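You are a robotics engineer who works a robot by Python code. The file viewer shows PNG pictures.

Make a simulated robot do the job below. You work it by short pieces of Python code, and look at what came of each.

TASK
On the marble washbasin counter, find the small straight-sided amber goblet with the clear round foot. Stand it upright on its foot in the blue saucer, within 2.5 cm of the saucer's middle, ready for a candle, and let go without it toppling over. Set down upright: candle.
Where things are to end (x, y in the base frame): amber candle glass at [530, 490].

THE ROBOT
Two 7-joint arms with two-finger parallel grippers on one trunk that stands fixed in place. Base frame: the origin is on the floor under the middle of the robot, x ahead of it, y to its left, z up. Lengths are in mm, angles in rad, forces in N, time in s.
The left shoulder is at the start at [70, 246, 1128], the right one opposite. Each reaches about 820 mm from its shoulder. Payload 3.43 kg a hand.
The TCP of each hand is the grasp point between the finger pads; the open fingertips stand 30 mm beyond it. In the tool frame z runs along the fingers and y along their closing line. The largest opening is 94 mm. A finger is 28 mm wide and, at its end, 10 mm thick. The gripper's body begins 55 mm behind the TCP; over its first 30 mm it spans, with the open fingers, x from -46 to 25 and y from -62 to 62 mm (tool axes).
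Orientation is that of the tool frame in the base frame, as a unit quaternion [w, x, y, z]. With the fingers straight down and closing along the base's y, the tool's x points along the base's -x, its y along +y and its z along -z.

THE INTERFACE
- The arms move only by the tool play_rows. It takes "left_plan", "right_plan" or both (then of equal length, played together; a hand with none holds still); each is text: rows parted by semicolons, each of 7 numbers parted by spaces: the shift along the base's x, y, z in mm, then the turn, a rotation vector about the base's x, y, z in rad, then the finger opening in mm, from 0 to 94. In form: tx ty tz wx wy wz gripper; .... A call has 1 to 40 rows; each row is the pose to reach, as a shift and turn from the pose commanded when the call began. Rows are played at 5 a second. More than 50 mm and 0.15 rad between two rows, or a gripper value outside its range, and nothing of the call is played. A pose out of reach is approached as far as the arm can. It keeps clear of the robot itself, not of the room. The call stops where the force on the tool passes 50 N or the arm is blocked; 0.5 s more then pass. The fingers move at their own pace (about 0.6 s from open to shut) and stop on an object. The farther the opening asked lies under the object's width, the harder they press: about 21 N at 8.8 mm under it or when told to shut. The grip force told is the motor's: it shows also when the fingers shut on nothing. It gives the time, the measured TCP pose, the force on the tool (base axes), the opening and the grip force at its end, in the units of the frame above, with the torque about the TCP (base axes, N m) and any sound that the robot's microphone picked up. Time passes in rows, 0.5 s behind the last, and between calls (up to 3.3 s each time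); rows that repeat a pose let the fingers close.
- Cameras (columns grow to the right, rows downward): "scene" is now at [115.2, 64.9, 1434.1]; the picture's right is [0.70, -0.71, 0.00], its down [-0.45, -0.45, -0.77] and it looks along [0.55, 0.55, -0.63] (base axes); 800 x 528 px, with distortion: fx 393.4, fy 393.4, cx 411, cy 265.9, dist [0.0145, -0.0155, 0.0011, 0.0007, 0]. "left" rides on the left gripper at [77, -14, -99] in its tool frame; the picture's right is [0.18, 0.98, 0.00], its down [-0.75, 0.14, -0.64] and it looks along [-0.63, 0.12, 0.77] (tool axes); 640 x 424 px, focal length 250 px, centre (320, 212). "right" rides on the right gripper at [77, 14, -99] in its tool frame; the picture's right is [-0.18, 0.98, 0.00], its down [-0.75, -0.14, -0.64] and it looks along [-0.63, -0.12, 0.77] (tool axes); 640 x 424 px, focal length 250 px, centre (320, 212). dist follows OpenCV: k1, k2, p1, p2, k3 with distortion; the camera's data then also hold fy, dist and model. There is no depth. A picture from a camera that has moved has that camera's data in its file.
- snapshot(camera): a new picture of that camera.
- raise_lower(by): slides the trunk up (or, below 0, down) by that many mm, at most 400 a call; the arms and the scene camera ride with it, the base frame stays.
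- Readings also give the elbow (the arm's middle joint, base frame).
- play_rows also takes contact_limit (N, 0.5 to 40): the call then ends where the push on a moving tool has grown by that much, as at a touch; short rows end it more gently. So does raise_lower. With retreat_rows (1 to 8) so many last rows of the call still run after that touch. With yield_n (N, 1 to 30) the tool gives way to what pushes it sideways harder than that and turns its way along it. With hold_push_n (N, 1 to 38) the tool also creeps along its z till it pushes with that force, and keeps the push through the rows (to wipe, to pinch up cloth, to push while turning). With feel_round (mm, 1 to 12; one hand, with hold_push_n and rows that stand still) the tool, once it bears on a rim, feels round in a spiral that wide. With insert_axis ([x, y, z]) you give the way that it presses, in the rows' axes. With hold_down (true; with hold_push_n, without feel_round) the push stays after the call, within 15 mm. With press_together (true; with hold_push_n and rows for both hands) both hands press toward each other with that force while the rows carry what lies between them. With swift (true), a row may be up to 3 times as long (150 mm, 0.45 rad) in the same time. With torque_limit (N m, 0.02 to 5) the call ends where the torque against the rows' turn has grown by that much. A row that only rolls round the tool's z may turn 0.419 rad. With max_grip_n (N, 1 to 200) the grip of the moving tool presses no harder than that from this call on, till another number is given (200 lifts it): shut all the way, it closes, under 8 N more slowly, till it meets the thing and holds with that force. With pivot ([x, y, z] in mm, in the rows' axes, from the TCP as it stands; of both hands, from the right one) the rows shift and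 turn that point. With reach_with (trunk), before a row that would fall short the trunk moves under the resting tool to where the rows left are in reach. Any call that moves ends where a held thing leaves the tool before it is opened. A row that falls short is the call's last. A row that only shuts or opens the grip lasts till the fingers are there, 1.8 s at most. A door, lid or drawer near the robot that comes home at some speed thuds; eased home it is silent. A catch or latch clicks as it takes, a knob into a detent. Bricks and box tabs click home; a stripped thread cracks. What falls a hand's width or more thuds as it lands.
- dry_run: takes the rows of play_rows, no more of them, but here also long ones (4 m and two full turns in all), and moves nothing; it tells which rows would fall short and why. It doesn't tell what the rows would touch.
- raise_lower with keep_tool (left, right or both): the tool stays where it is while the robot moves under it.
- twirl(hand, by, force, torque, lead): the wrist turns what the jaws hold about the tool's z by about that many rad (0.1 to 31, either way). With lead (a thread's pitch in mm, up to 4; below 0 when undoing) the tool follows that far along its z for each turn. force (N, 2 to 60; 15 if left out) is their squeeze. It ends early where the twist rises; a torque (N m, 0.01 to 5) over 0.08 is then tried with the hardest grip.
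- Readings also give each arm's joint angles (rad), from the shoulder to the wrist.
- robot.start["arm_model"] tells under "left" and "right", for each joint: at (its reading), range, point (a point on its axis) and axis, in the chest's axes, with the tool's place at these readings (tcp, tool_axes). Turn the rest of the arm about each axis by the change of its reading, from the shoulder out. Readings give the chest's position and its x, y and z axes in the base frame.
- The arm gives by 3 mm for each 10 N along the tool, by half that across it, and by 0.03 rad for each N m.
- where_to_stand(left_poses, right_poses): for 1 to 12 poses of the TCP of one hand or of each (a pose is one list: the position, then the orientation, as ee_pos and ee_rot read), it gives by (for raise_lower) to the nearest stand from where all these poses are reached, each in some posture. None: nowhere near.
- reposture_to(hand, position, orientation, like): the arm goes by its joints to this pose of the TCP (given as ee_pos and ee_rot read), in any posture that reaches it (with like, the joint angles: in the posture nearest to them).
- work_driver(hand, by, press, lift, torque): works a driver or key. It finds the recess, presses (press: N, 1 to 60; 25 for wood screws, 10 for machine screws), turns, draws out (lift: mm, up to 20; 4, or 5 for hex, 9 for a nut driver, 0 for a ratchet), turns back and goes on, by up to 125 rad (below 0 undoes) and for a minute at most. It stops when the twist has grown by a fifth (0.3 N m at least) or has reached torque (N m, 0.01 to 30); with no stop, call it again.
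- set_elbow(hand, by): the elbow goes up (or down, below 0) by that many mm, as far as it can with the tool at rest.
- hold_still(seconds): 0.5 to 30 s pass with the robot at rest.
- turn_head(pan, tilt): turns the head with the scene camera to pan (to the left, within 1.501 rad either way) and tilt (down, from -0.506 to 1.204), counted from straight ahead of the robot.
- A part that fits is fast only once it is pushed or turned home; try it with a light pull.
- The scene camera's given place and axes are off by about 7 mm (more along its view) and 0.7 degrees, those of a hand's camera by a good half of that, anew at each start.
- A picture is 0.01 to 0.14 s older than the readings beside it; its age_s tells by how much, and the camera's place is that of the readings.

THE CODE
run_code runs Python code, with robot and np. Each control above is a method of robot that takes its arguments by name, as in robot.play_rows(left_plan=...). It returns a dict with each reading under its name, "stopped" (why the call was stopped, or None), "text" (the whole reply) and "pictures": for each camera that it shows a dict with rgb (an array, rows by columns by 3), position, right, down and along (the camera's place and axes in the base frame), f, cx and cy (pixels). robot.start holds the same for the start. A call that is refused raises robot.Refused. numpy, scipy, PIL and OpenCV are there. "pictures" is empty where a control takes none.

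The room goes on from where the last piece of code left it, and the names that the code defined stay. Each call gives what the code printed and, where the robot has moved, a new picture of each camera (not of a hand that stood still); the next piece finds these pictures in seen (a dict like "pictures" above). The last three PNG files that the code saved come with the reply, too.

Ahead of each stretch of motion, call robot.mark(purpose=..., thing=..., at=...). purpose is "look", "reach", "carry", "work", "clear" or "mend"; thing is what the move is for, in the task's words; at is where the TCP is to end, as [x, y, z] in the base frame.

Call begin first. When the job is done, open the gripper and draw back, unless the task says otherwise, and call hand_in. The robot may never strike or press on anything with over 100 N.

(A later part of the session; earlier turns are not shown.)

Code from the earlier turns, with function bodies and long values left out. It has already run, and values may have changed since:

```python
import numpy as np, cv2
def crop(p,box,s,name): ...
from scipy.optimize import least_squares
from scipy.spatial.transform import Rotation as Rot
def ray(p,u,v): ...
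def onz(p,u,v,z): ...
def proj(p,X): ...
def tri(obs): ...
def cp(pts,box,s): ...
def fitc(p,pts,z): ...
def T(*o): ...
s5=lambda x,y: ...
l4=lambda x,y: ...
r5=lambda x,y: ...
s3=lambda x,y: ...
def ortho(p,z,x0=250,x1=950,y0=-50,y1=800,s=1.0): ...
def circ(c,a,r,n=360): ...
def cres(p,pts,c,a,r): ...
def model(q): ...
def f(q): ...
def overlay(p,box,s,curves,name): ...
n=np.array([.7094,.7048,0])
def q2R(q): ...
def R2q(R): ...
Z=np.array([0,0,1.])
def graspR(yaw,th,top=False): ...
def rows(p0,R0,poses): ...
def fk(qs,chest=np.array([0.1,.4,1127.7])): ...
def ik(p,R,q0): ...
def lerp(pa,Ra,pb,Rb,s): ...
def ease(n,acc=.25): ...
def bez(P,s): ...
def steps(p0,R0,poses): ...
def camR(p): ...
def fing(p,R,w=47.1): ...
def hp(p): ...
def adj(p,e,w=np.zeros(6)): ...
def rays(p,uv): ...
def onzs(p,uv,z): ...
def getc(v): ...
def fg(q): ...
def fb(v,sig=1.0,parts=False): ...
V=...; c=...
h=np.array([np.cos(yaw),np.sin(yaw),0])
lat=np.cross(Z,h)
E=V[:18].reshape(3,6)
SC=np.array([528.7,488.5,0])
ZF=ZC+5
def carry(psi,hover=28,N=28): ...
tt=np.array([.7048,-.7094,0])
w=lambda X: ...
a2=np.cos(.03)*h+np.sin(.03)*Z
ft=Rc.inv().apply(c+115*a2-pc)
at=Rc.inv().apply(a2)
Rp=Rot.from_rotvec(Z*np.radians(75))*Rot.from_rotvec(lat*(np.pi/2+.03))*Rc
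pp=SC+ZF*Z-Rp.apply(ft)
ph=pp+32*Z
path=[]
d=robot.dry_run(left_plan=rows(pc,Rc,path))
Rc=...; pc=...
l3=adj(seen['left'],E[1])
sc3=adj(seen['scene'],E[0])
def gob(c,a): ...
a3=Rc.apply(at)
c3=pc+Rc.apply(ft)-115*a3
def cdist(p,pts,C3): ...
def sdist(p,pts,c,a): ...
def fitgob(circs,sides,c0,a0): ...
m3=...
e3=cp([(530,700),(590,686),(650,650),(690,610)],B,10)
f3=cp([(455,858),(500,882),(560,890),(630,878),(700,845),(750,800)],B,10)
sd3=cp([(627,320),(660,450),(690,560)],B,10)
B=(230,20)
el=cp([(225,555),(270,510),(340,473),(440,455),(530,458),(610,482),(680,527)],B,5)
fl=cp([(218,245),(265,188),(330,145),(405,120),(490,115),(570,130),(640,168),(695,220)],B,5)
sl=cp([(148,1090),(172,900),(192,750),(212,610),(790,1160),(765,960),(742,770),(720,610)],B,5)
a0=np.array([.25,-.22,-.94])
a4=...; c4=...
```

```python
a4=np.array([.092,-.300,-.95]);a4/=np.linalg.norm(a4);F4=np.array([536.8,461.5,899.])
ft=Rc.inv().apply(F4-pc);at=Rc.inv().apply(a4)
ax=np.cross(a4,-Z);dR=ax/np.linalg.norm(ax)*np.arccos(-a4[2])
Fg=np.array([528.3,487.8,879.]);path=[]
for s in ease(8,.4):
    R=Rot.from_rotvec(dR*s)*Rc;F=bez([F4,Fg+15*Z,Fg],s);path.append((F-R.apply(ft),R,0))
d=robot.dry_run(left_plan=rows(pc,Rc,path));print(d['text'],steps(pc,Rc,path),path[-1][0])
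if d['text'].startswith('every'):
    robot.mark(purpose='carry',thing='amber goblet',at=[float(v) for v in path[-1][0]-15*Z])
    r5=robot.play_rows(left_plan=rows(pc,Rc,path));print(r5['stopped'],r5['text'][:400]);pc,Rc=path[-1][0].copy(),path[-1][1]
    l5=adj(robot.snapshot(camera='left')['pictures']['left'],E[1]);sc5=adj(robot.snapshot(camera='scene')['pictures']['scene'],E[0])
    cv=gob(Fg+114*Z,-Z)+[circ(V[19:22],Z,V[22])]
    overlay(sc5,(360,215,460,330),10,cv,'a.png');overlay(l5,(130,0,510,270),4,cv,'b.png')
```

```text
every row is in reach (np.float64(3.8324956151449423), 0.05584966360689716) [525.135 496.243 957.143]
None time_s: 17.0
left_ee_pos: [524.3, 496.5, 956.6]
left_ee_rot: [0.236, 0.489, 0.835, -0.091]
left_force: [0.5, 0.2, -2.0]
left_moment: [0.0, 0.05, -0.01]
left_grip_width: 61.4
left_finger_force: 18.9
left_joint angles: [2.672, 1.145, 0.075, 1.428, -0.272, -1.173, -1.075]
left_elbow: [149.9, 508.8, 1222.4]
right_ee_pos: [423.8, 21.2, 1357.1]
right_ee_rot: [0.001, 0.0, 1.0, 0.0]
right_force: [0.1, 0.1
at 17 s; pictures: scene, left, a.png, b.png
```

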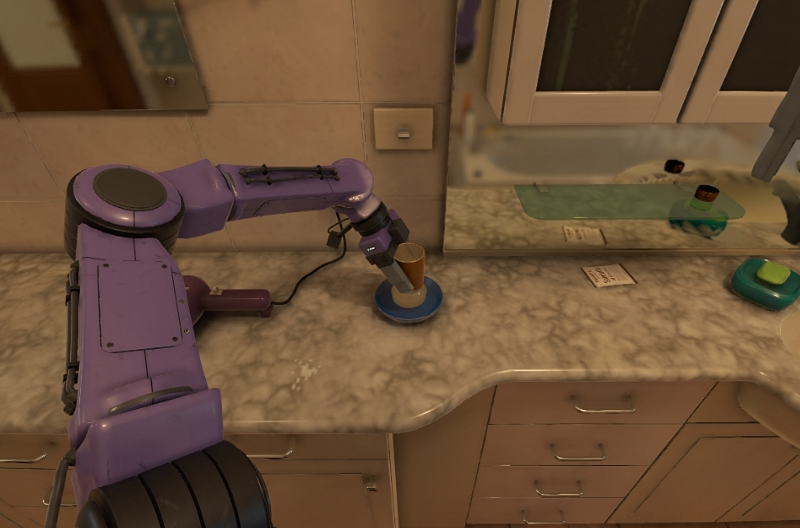

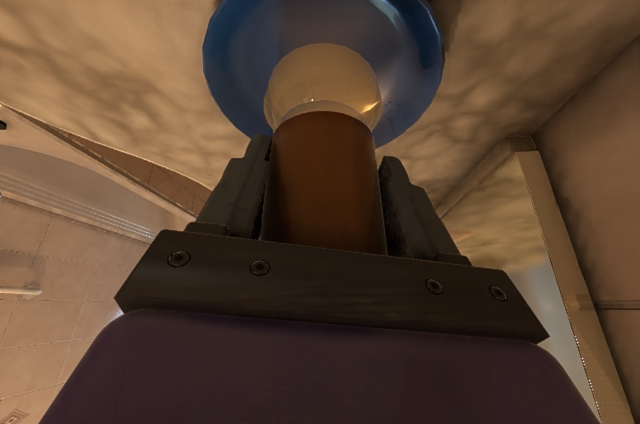

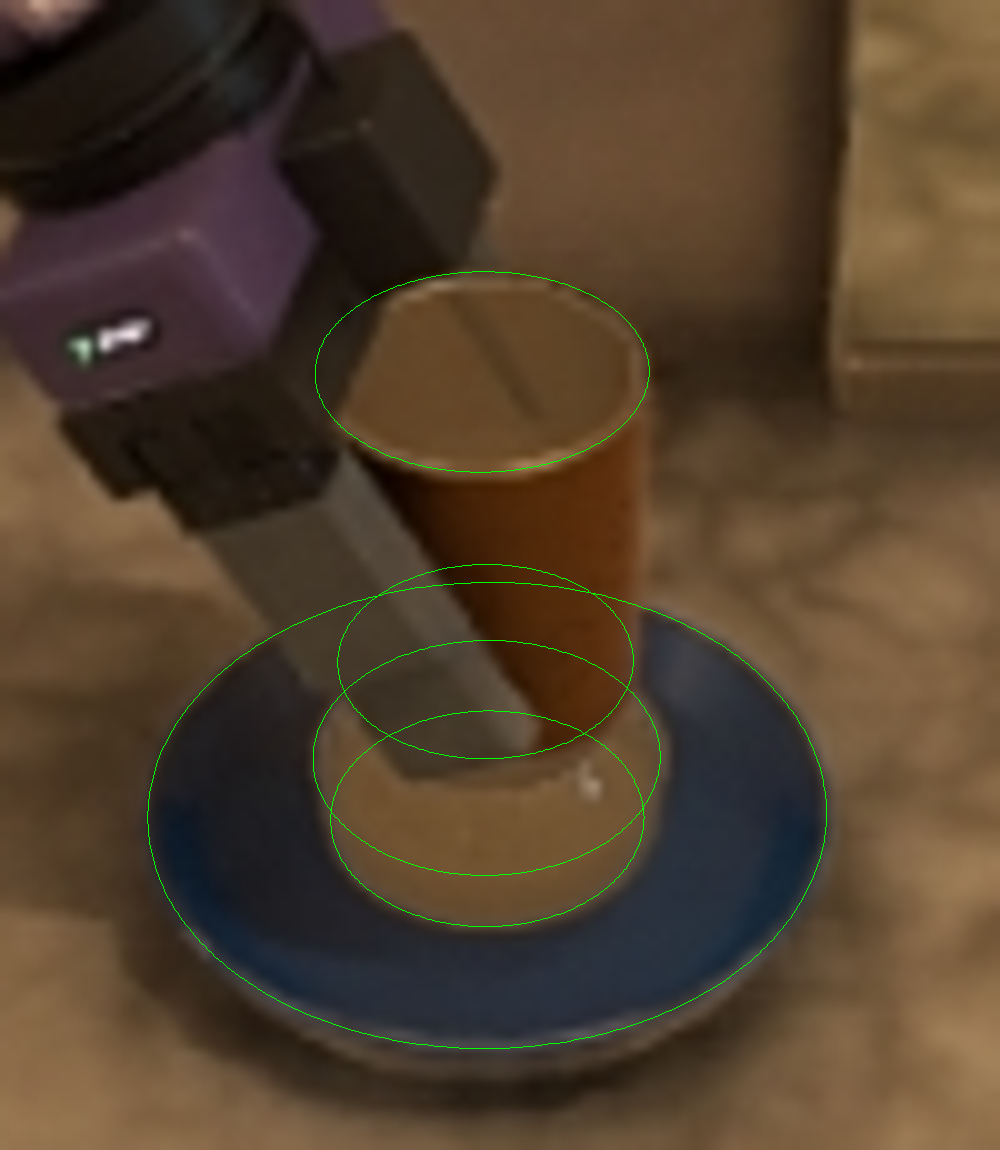

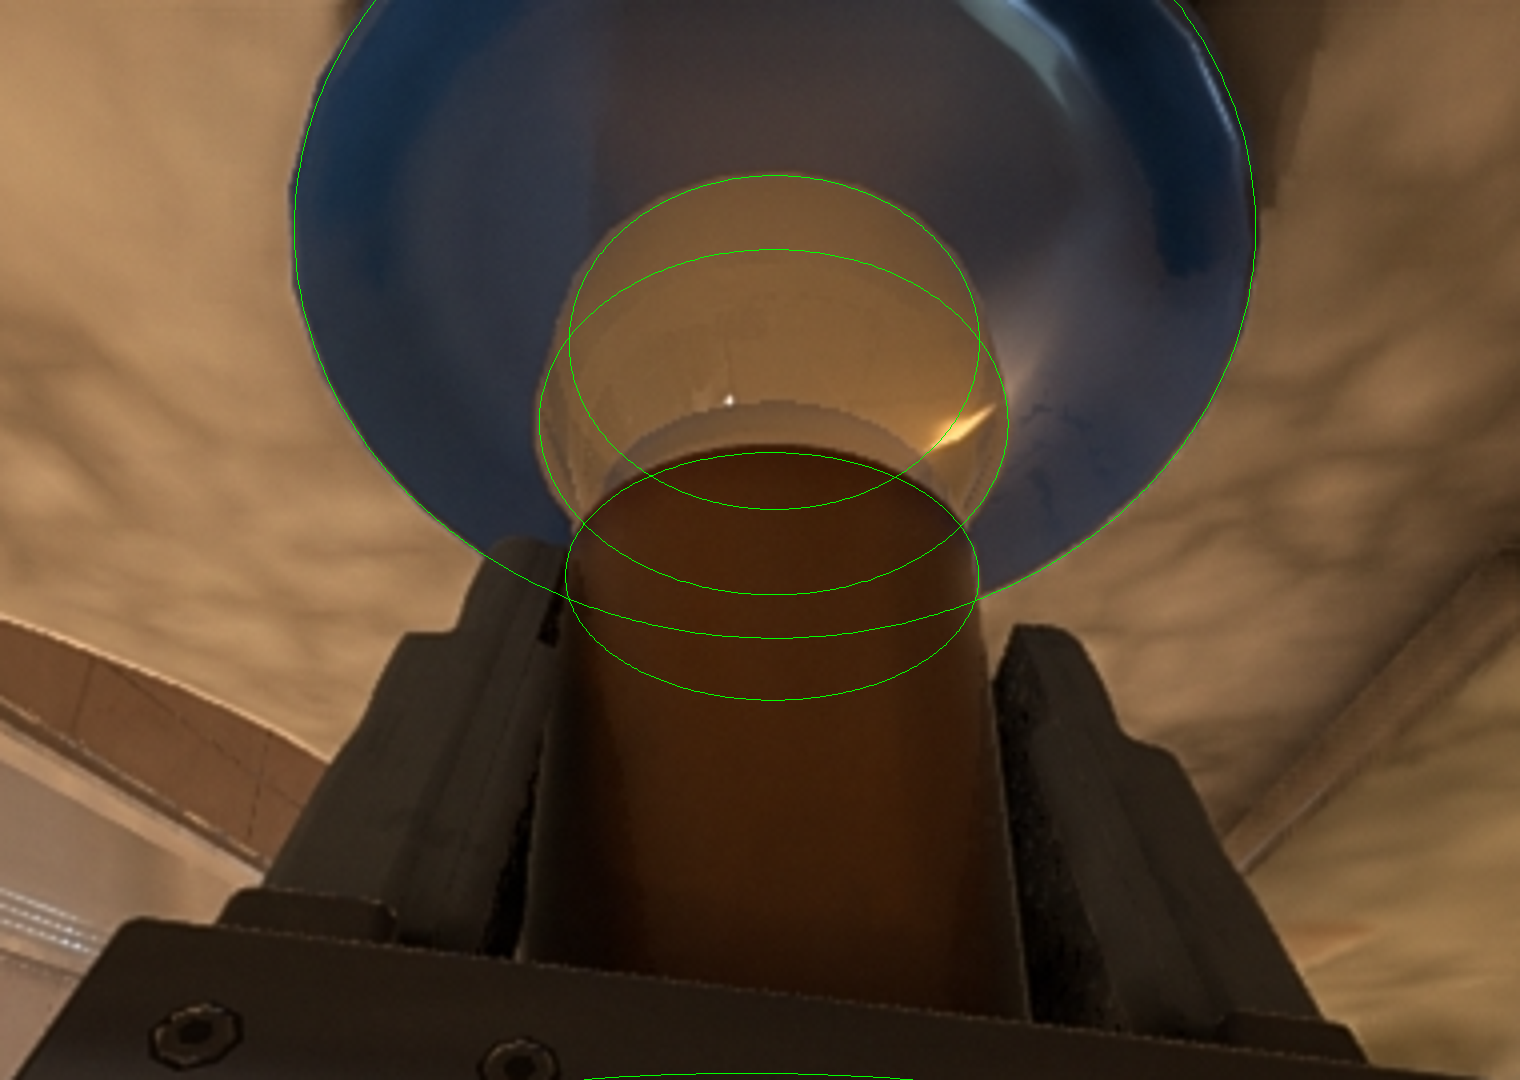

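```python
robot.mark(purpose='carry',thing='amber goblet',at=[float(v) for v in pc-15*Z])
dz=[2.5,5,7,9]+list(np.arange(10.5,23,1.5))
r6=robot.play_rows(left_plan='; '.join(f'0 0 {-z} 0 0 0 0' for z in dz),contact_limit=3);print(r6['stopped'],r6['text'][:600])
p6=np.array(r6['left_ee_pos']);R6=q2R(r6['left_ee_rot']);F6=p6+R6.apply(ft);print(F6,R6.apply(at))
l6=adj(robot.snapshot(camera='left')['pictures']['left'],E[1]);sc6=adj(robot.snapshot(camera='scene')['pictures']['scene'],E[0])
cv=gob(F6+114*Z,-Z)+[circ(V[19:22],Z,V[22])]
overlay(sc6,(360,215,460,330),10,cv,'a.png');overlay(l6,(130,0,510,270),4,cv,'b.png')
```

```text
stopped in row 13 (left hand): the force on the tool changed by as much as was asked; the commanded pose now lies on the row's line, as far along as the tool got time_s: 20.2
left_ee_pos: [526.6, 496.5, 938.8]
left_ee_rot: [0.236, 0.489, 0.835, -0.091]
left_force: [0.3, -1.0, -1.9]
left_moment: [0.0, 0.04, 0.0]
left_grip_width: 61.4
left_finger_force: 19.7
left_joint angles: [2.618, 1.152, 0.093, 1.422, -0.278, -1.136, -1.108]
left_elbow: [155.7, 508.7, 1217.3]
right_ee_pos: [423.7, 21.3, 1357.0]
right_ee_rot: [0.001, 0.0, 1.0, 0.0]
right_force: [-0.3, 0.3, 0.2]
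right_moment: [-0.02, 0.01, 0.03]
right_grip_width: 94.2
right_finger_force: 0.1
right_joint angles: [2.71, -0.213, 0.796, 0.649, 1.025, -2.768, 1.929]
right_elbow: [201.7, -163.9, 1371.2]
left
[529.892 488.111 860.657] [ 0.002  0.001 -1.   ]
at 20 s; pictures: scene, left, a.png, b.png
```

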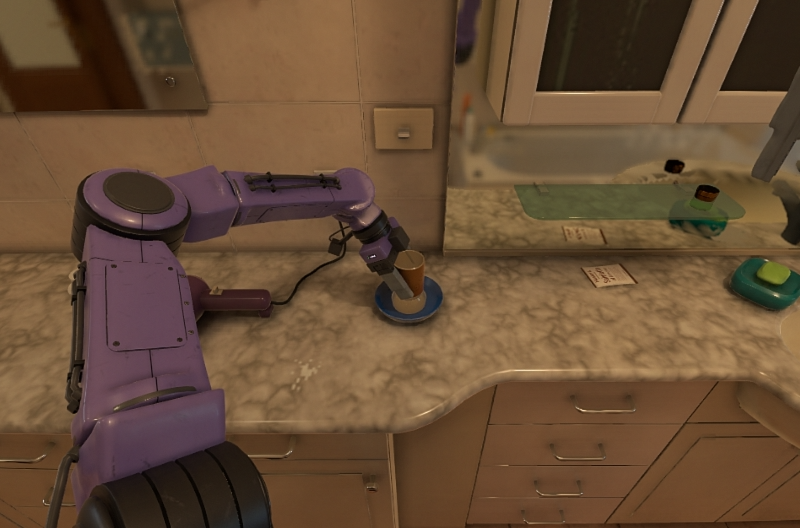

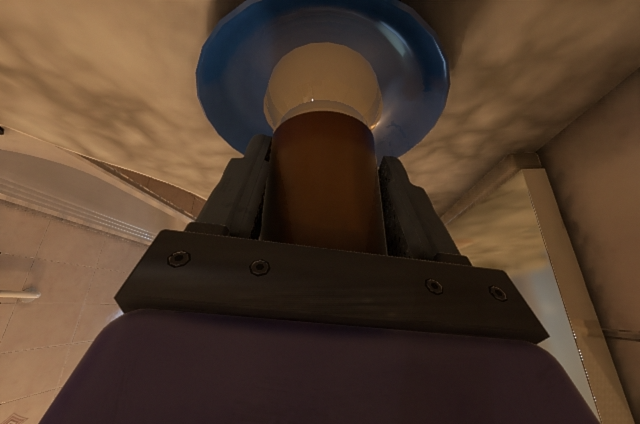

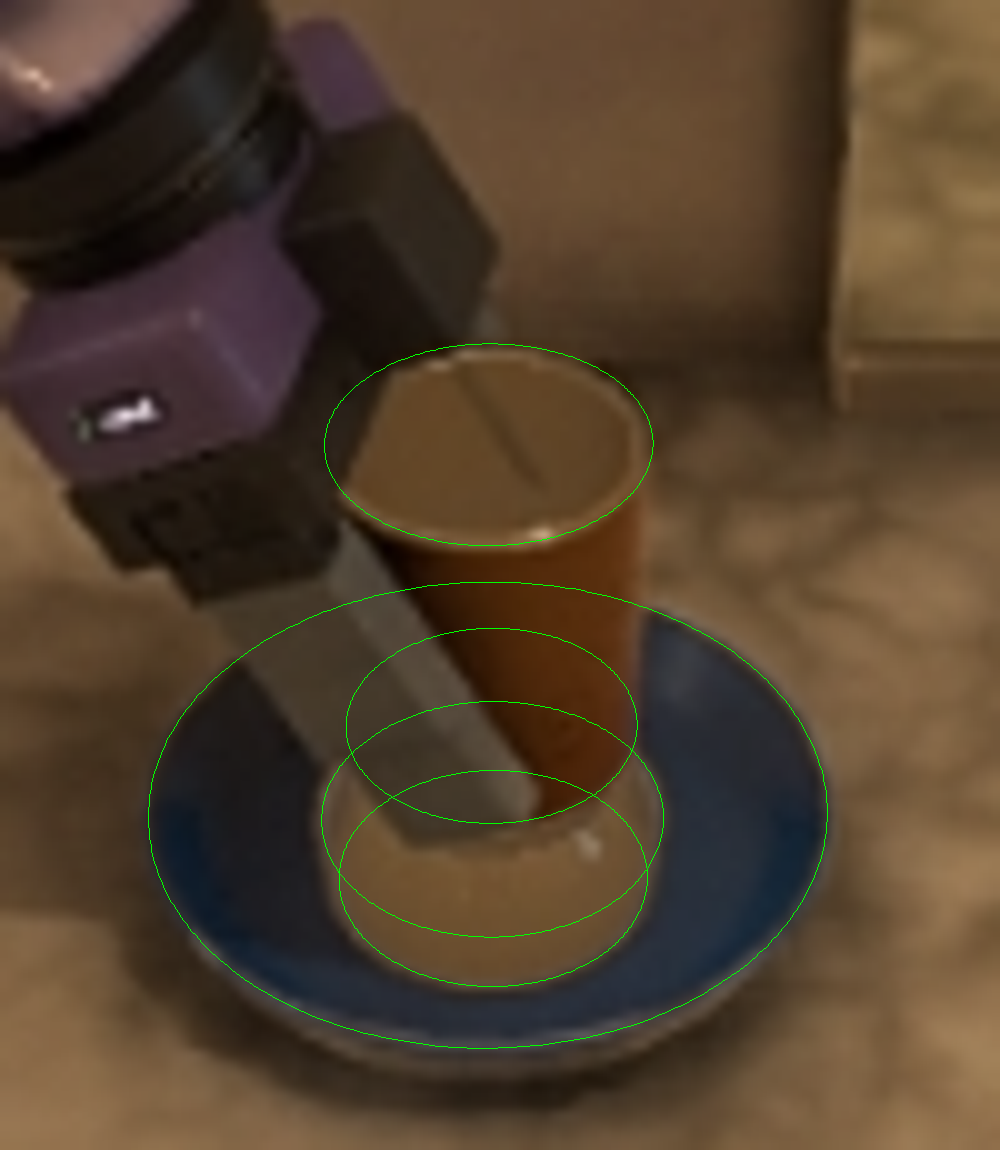

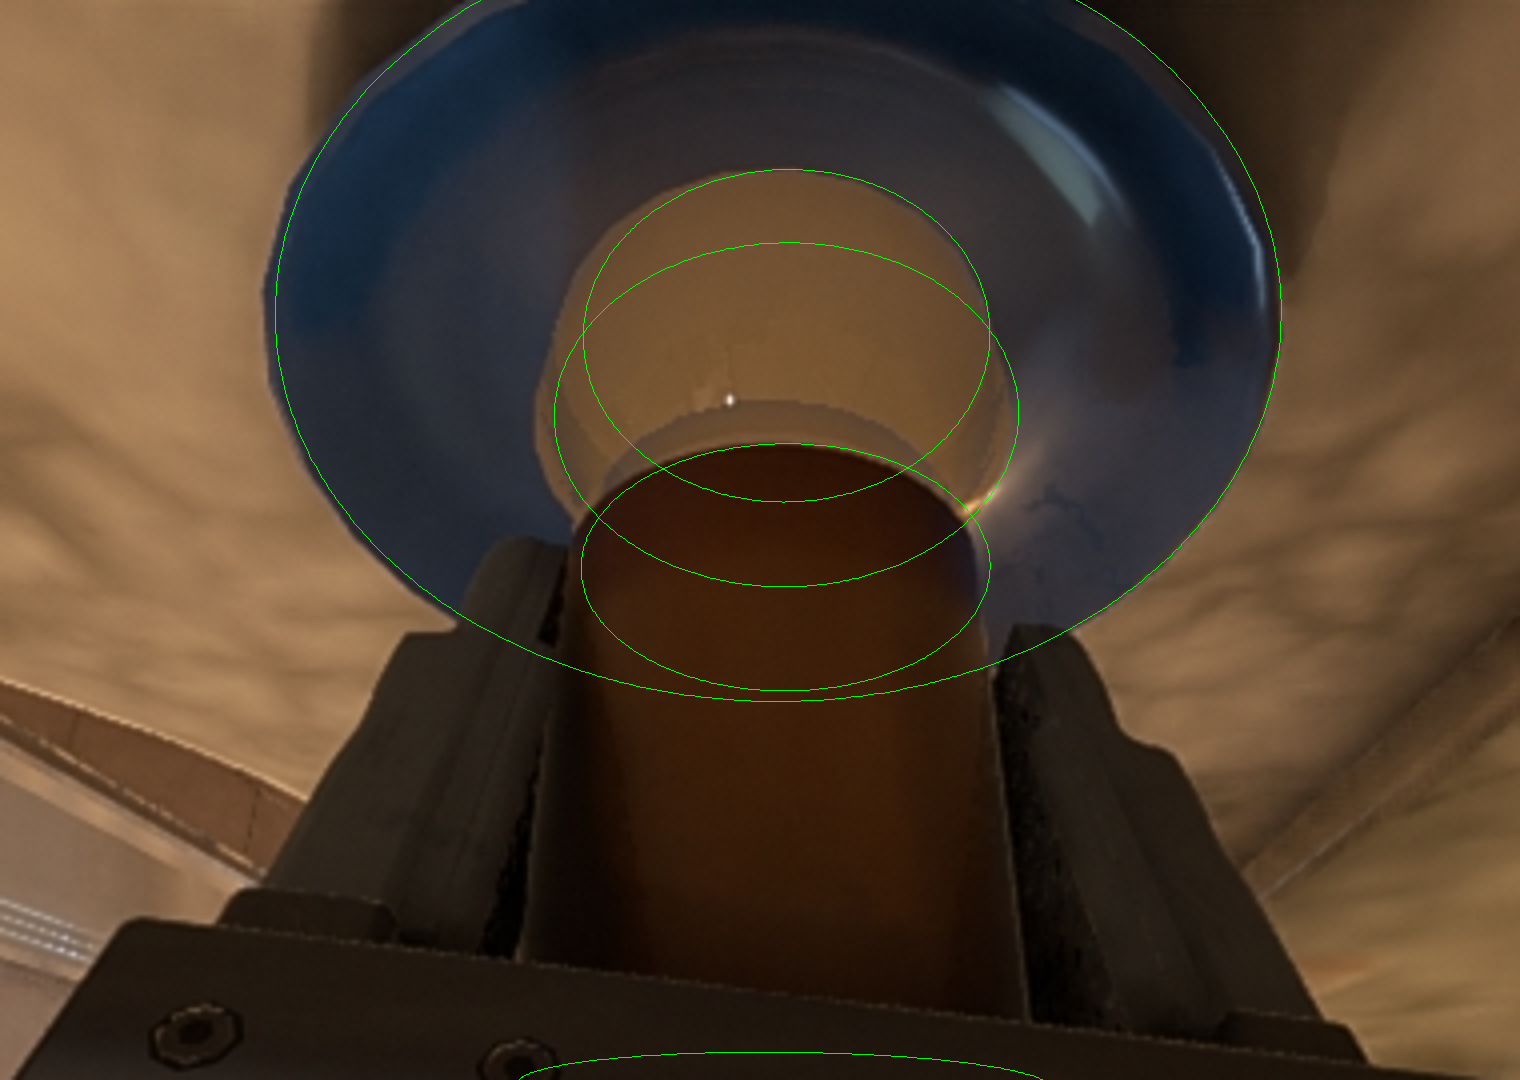

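```python
yh=Rc.apply([0,1,0]);yh[2]=0;yh/=np.linalg.norm(yh);b=-Rc.apply(Z);b-=yh*(b@yh);b/=np.linalg.norm(b)
pc=p6.copy();ps=pc-1*Z;pe=ps+b*150-40*n
back=[(bez([ps,ps+b*70,ps+b*135,pe],s),Rc,94) for s in ease(9,.4)]
path=[(ps,Rc,g) for g in (0,60,70,82,94)]+back
d=robot.dry_run(left_plan=rows(pc,Rc,path));print(d['text'],b,pe)
if d['text'].startswith('every'):
    robot.mark(purpose='clear',thing='amber goblet',at=[float(v) for v in pe])
    r7=robot.play_rows(left_plan=rows(pc,Rc,[(ps,Rc,0),(ps,Rc,94)]+back));print(r7['stopped'],r7['text'])
    l7=adj(robot.snapshot(camera='left')['pictures']['left'],E[1]);sc7=adj(robot.snapshot(camera='scene')['pictures']['scene'],E[0])
    cv=gob(np.array([*V[19:21],861+114]),-Z)+[circ(V[19:22],Z,V[22])]
    overlay(sc7,(360,215,460,330),10,cv,'a.png');overlay(l7,(200,80,440,280),5,cv,'b.png')
```

```text
every row is in reach [-0.247  0.418  0.874] [ 461.219  531.002 1068.949]
None time_s: 23.1
left_ee_pos: [459.2, 531.1, 1069.6]
left_ee_rot: [0.237, 0.487, 0.835, -0.092]
left_force: [0.0, 0.1, 1.5]
left_moment: [0.03, -0.01, -0.02]
left_grip_width: 93.6
left_finger_force: 0.1
left_joint angles: [2.96, 0.634, -0.555, 1.496, 0.494, -1.358, -1.443]
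left_elbow: [135.9, 429.3, 1342.7]
right_ee_pos: [423.5, 21.4, 1357.1]
right_ee_rot: [0.001, 0.0, 1.0, 0.0]
right_force: [0.0, -0.5, 1.3]
right_moment: [0.02, 0.01, -0.01]
right_grip_width: 94.2
right_finger_force: 0.0
right_joint angles: [2.712, -0.211, 0.796, 0.656, 1.012, -2.752, 1.916]
right_elbow: [203.3, -164.8, 1371.4]
left joints allow a turn about the tool's z of: [1.571, -4.712]
trunk travel left (down, up): [-707.0, 133.0]
chest position: [0.1, 0.7, 1128.1]
chest axes: [[1.0, 0.0001, -0.0001], [-0.0001, 1.0, -0.0005], [0.0001, 0.0005, 1.0]]
head pan, tilt: [0.782, 0.686]
at 23 s; pictures: scene, left, a.png, b.png
```

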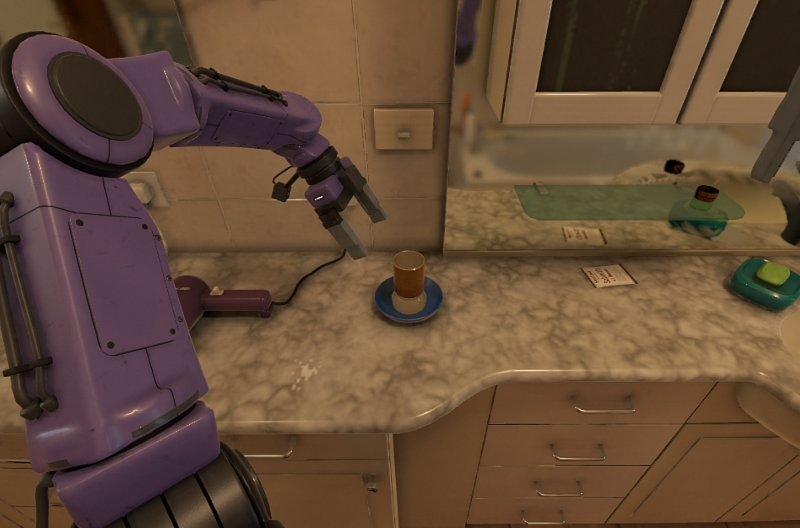

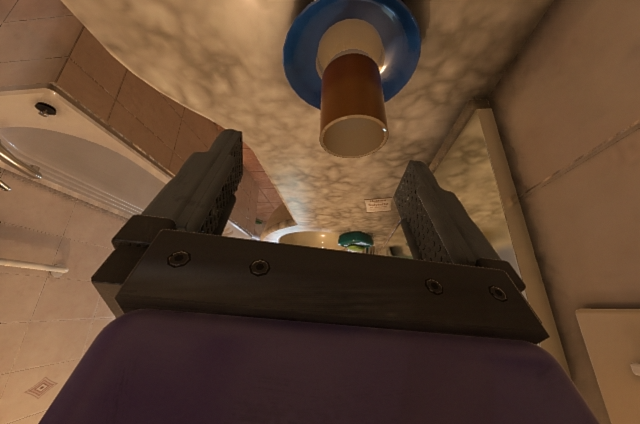

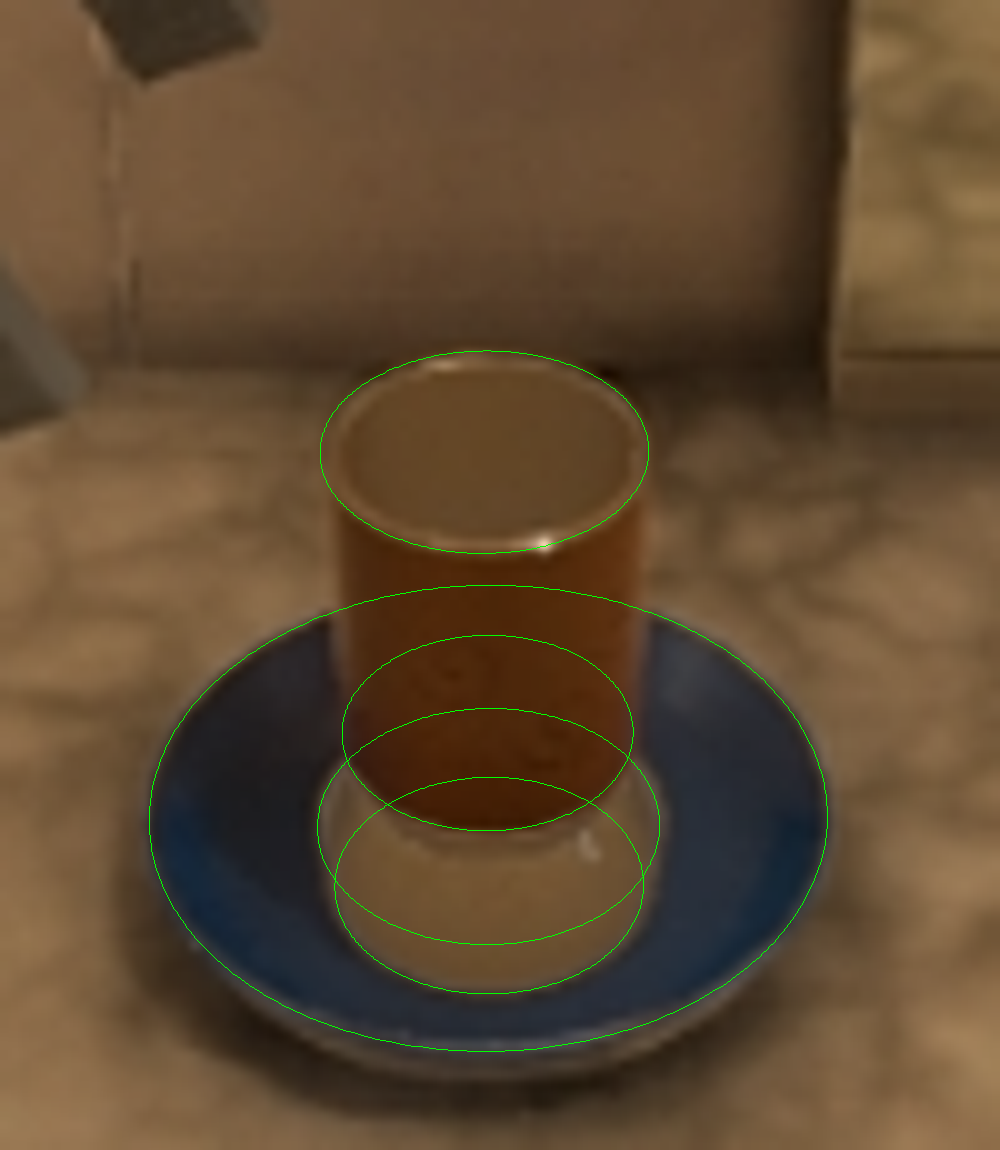

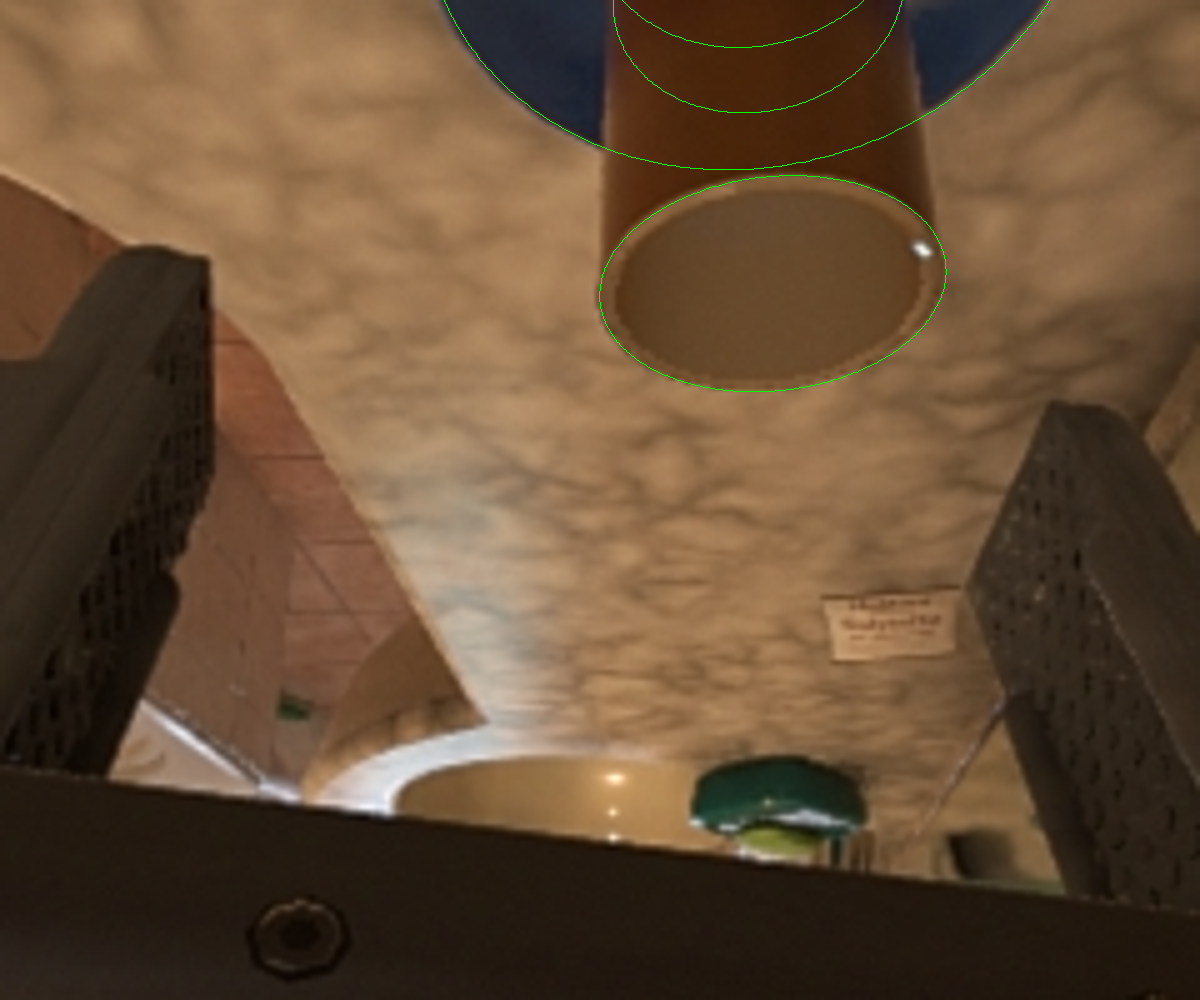

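Request:
hand_in()

```text
Handed in.
```

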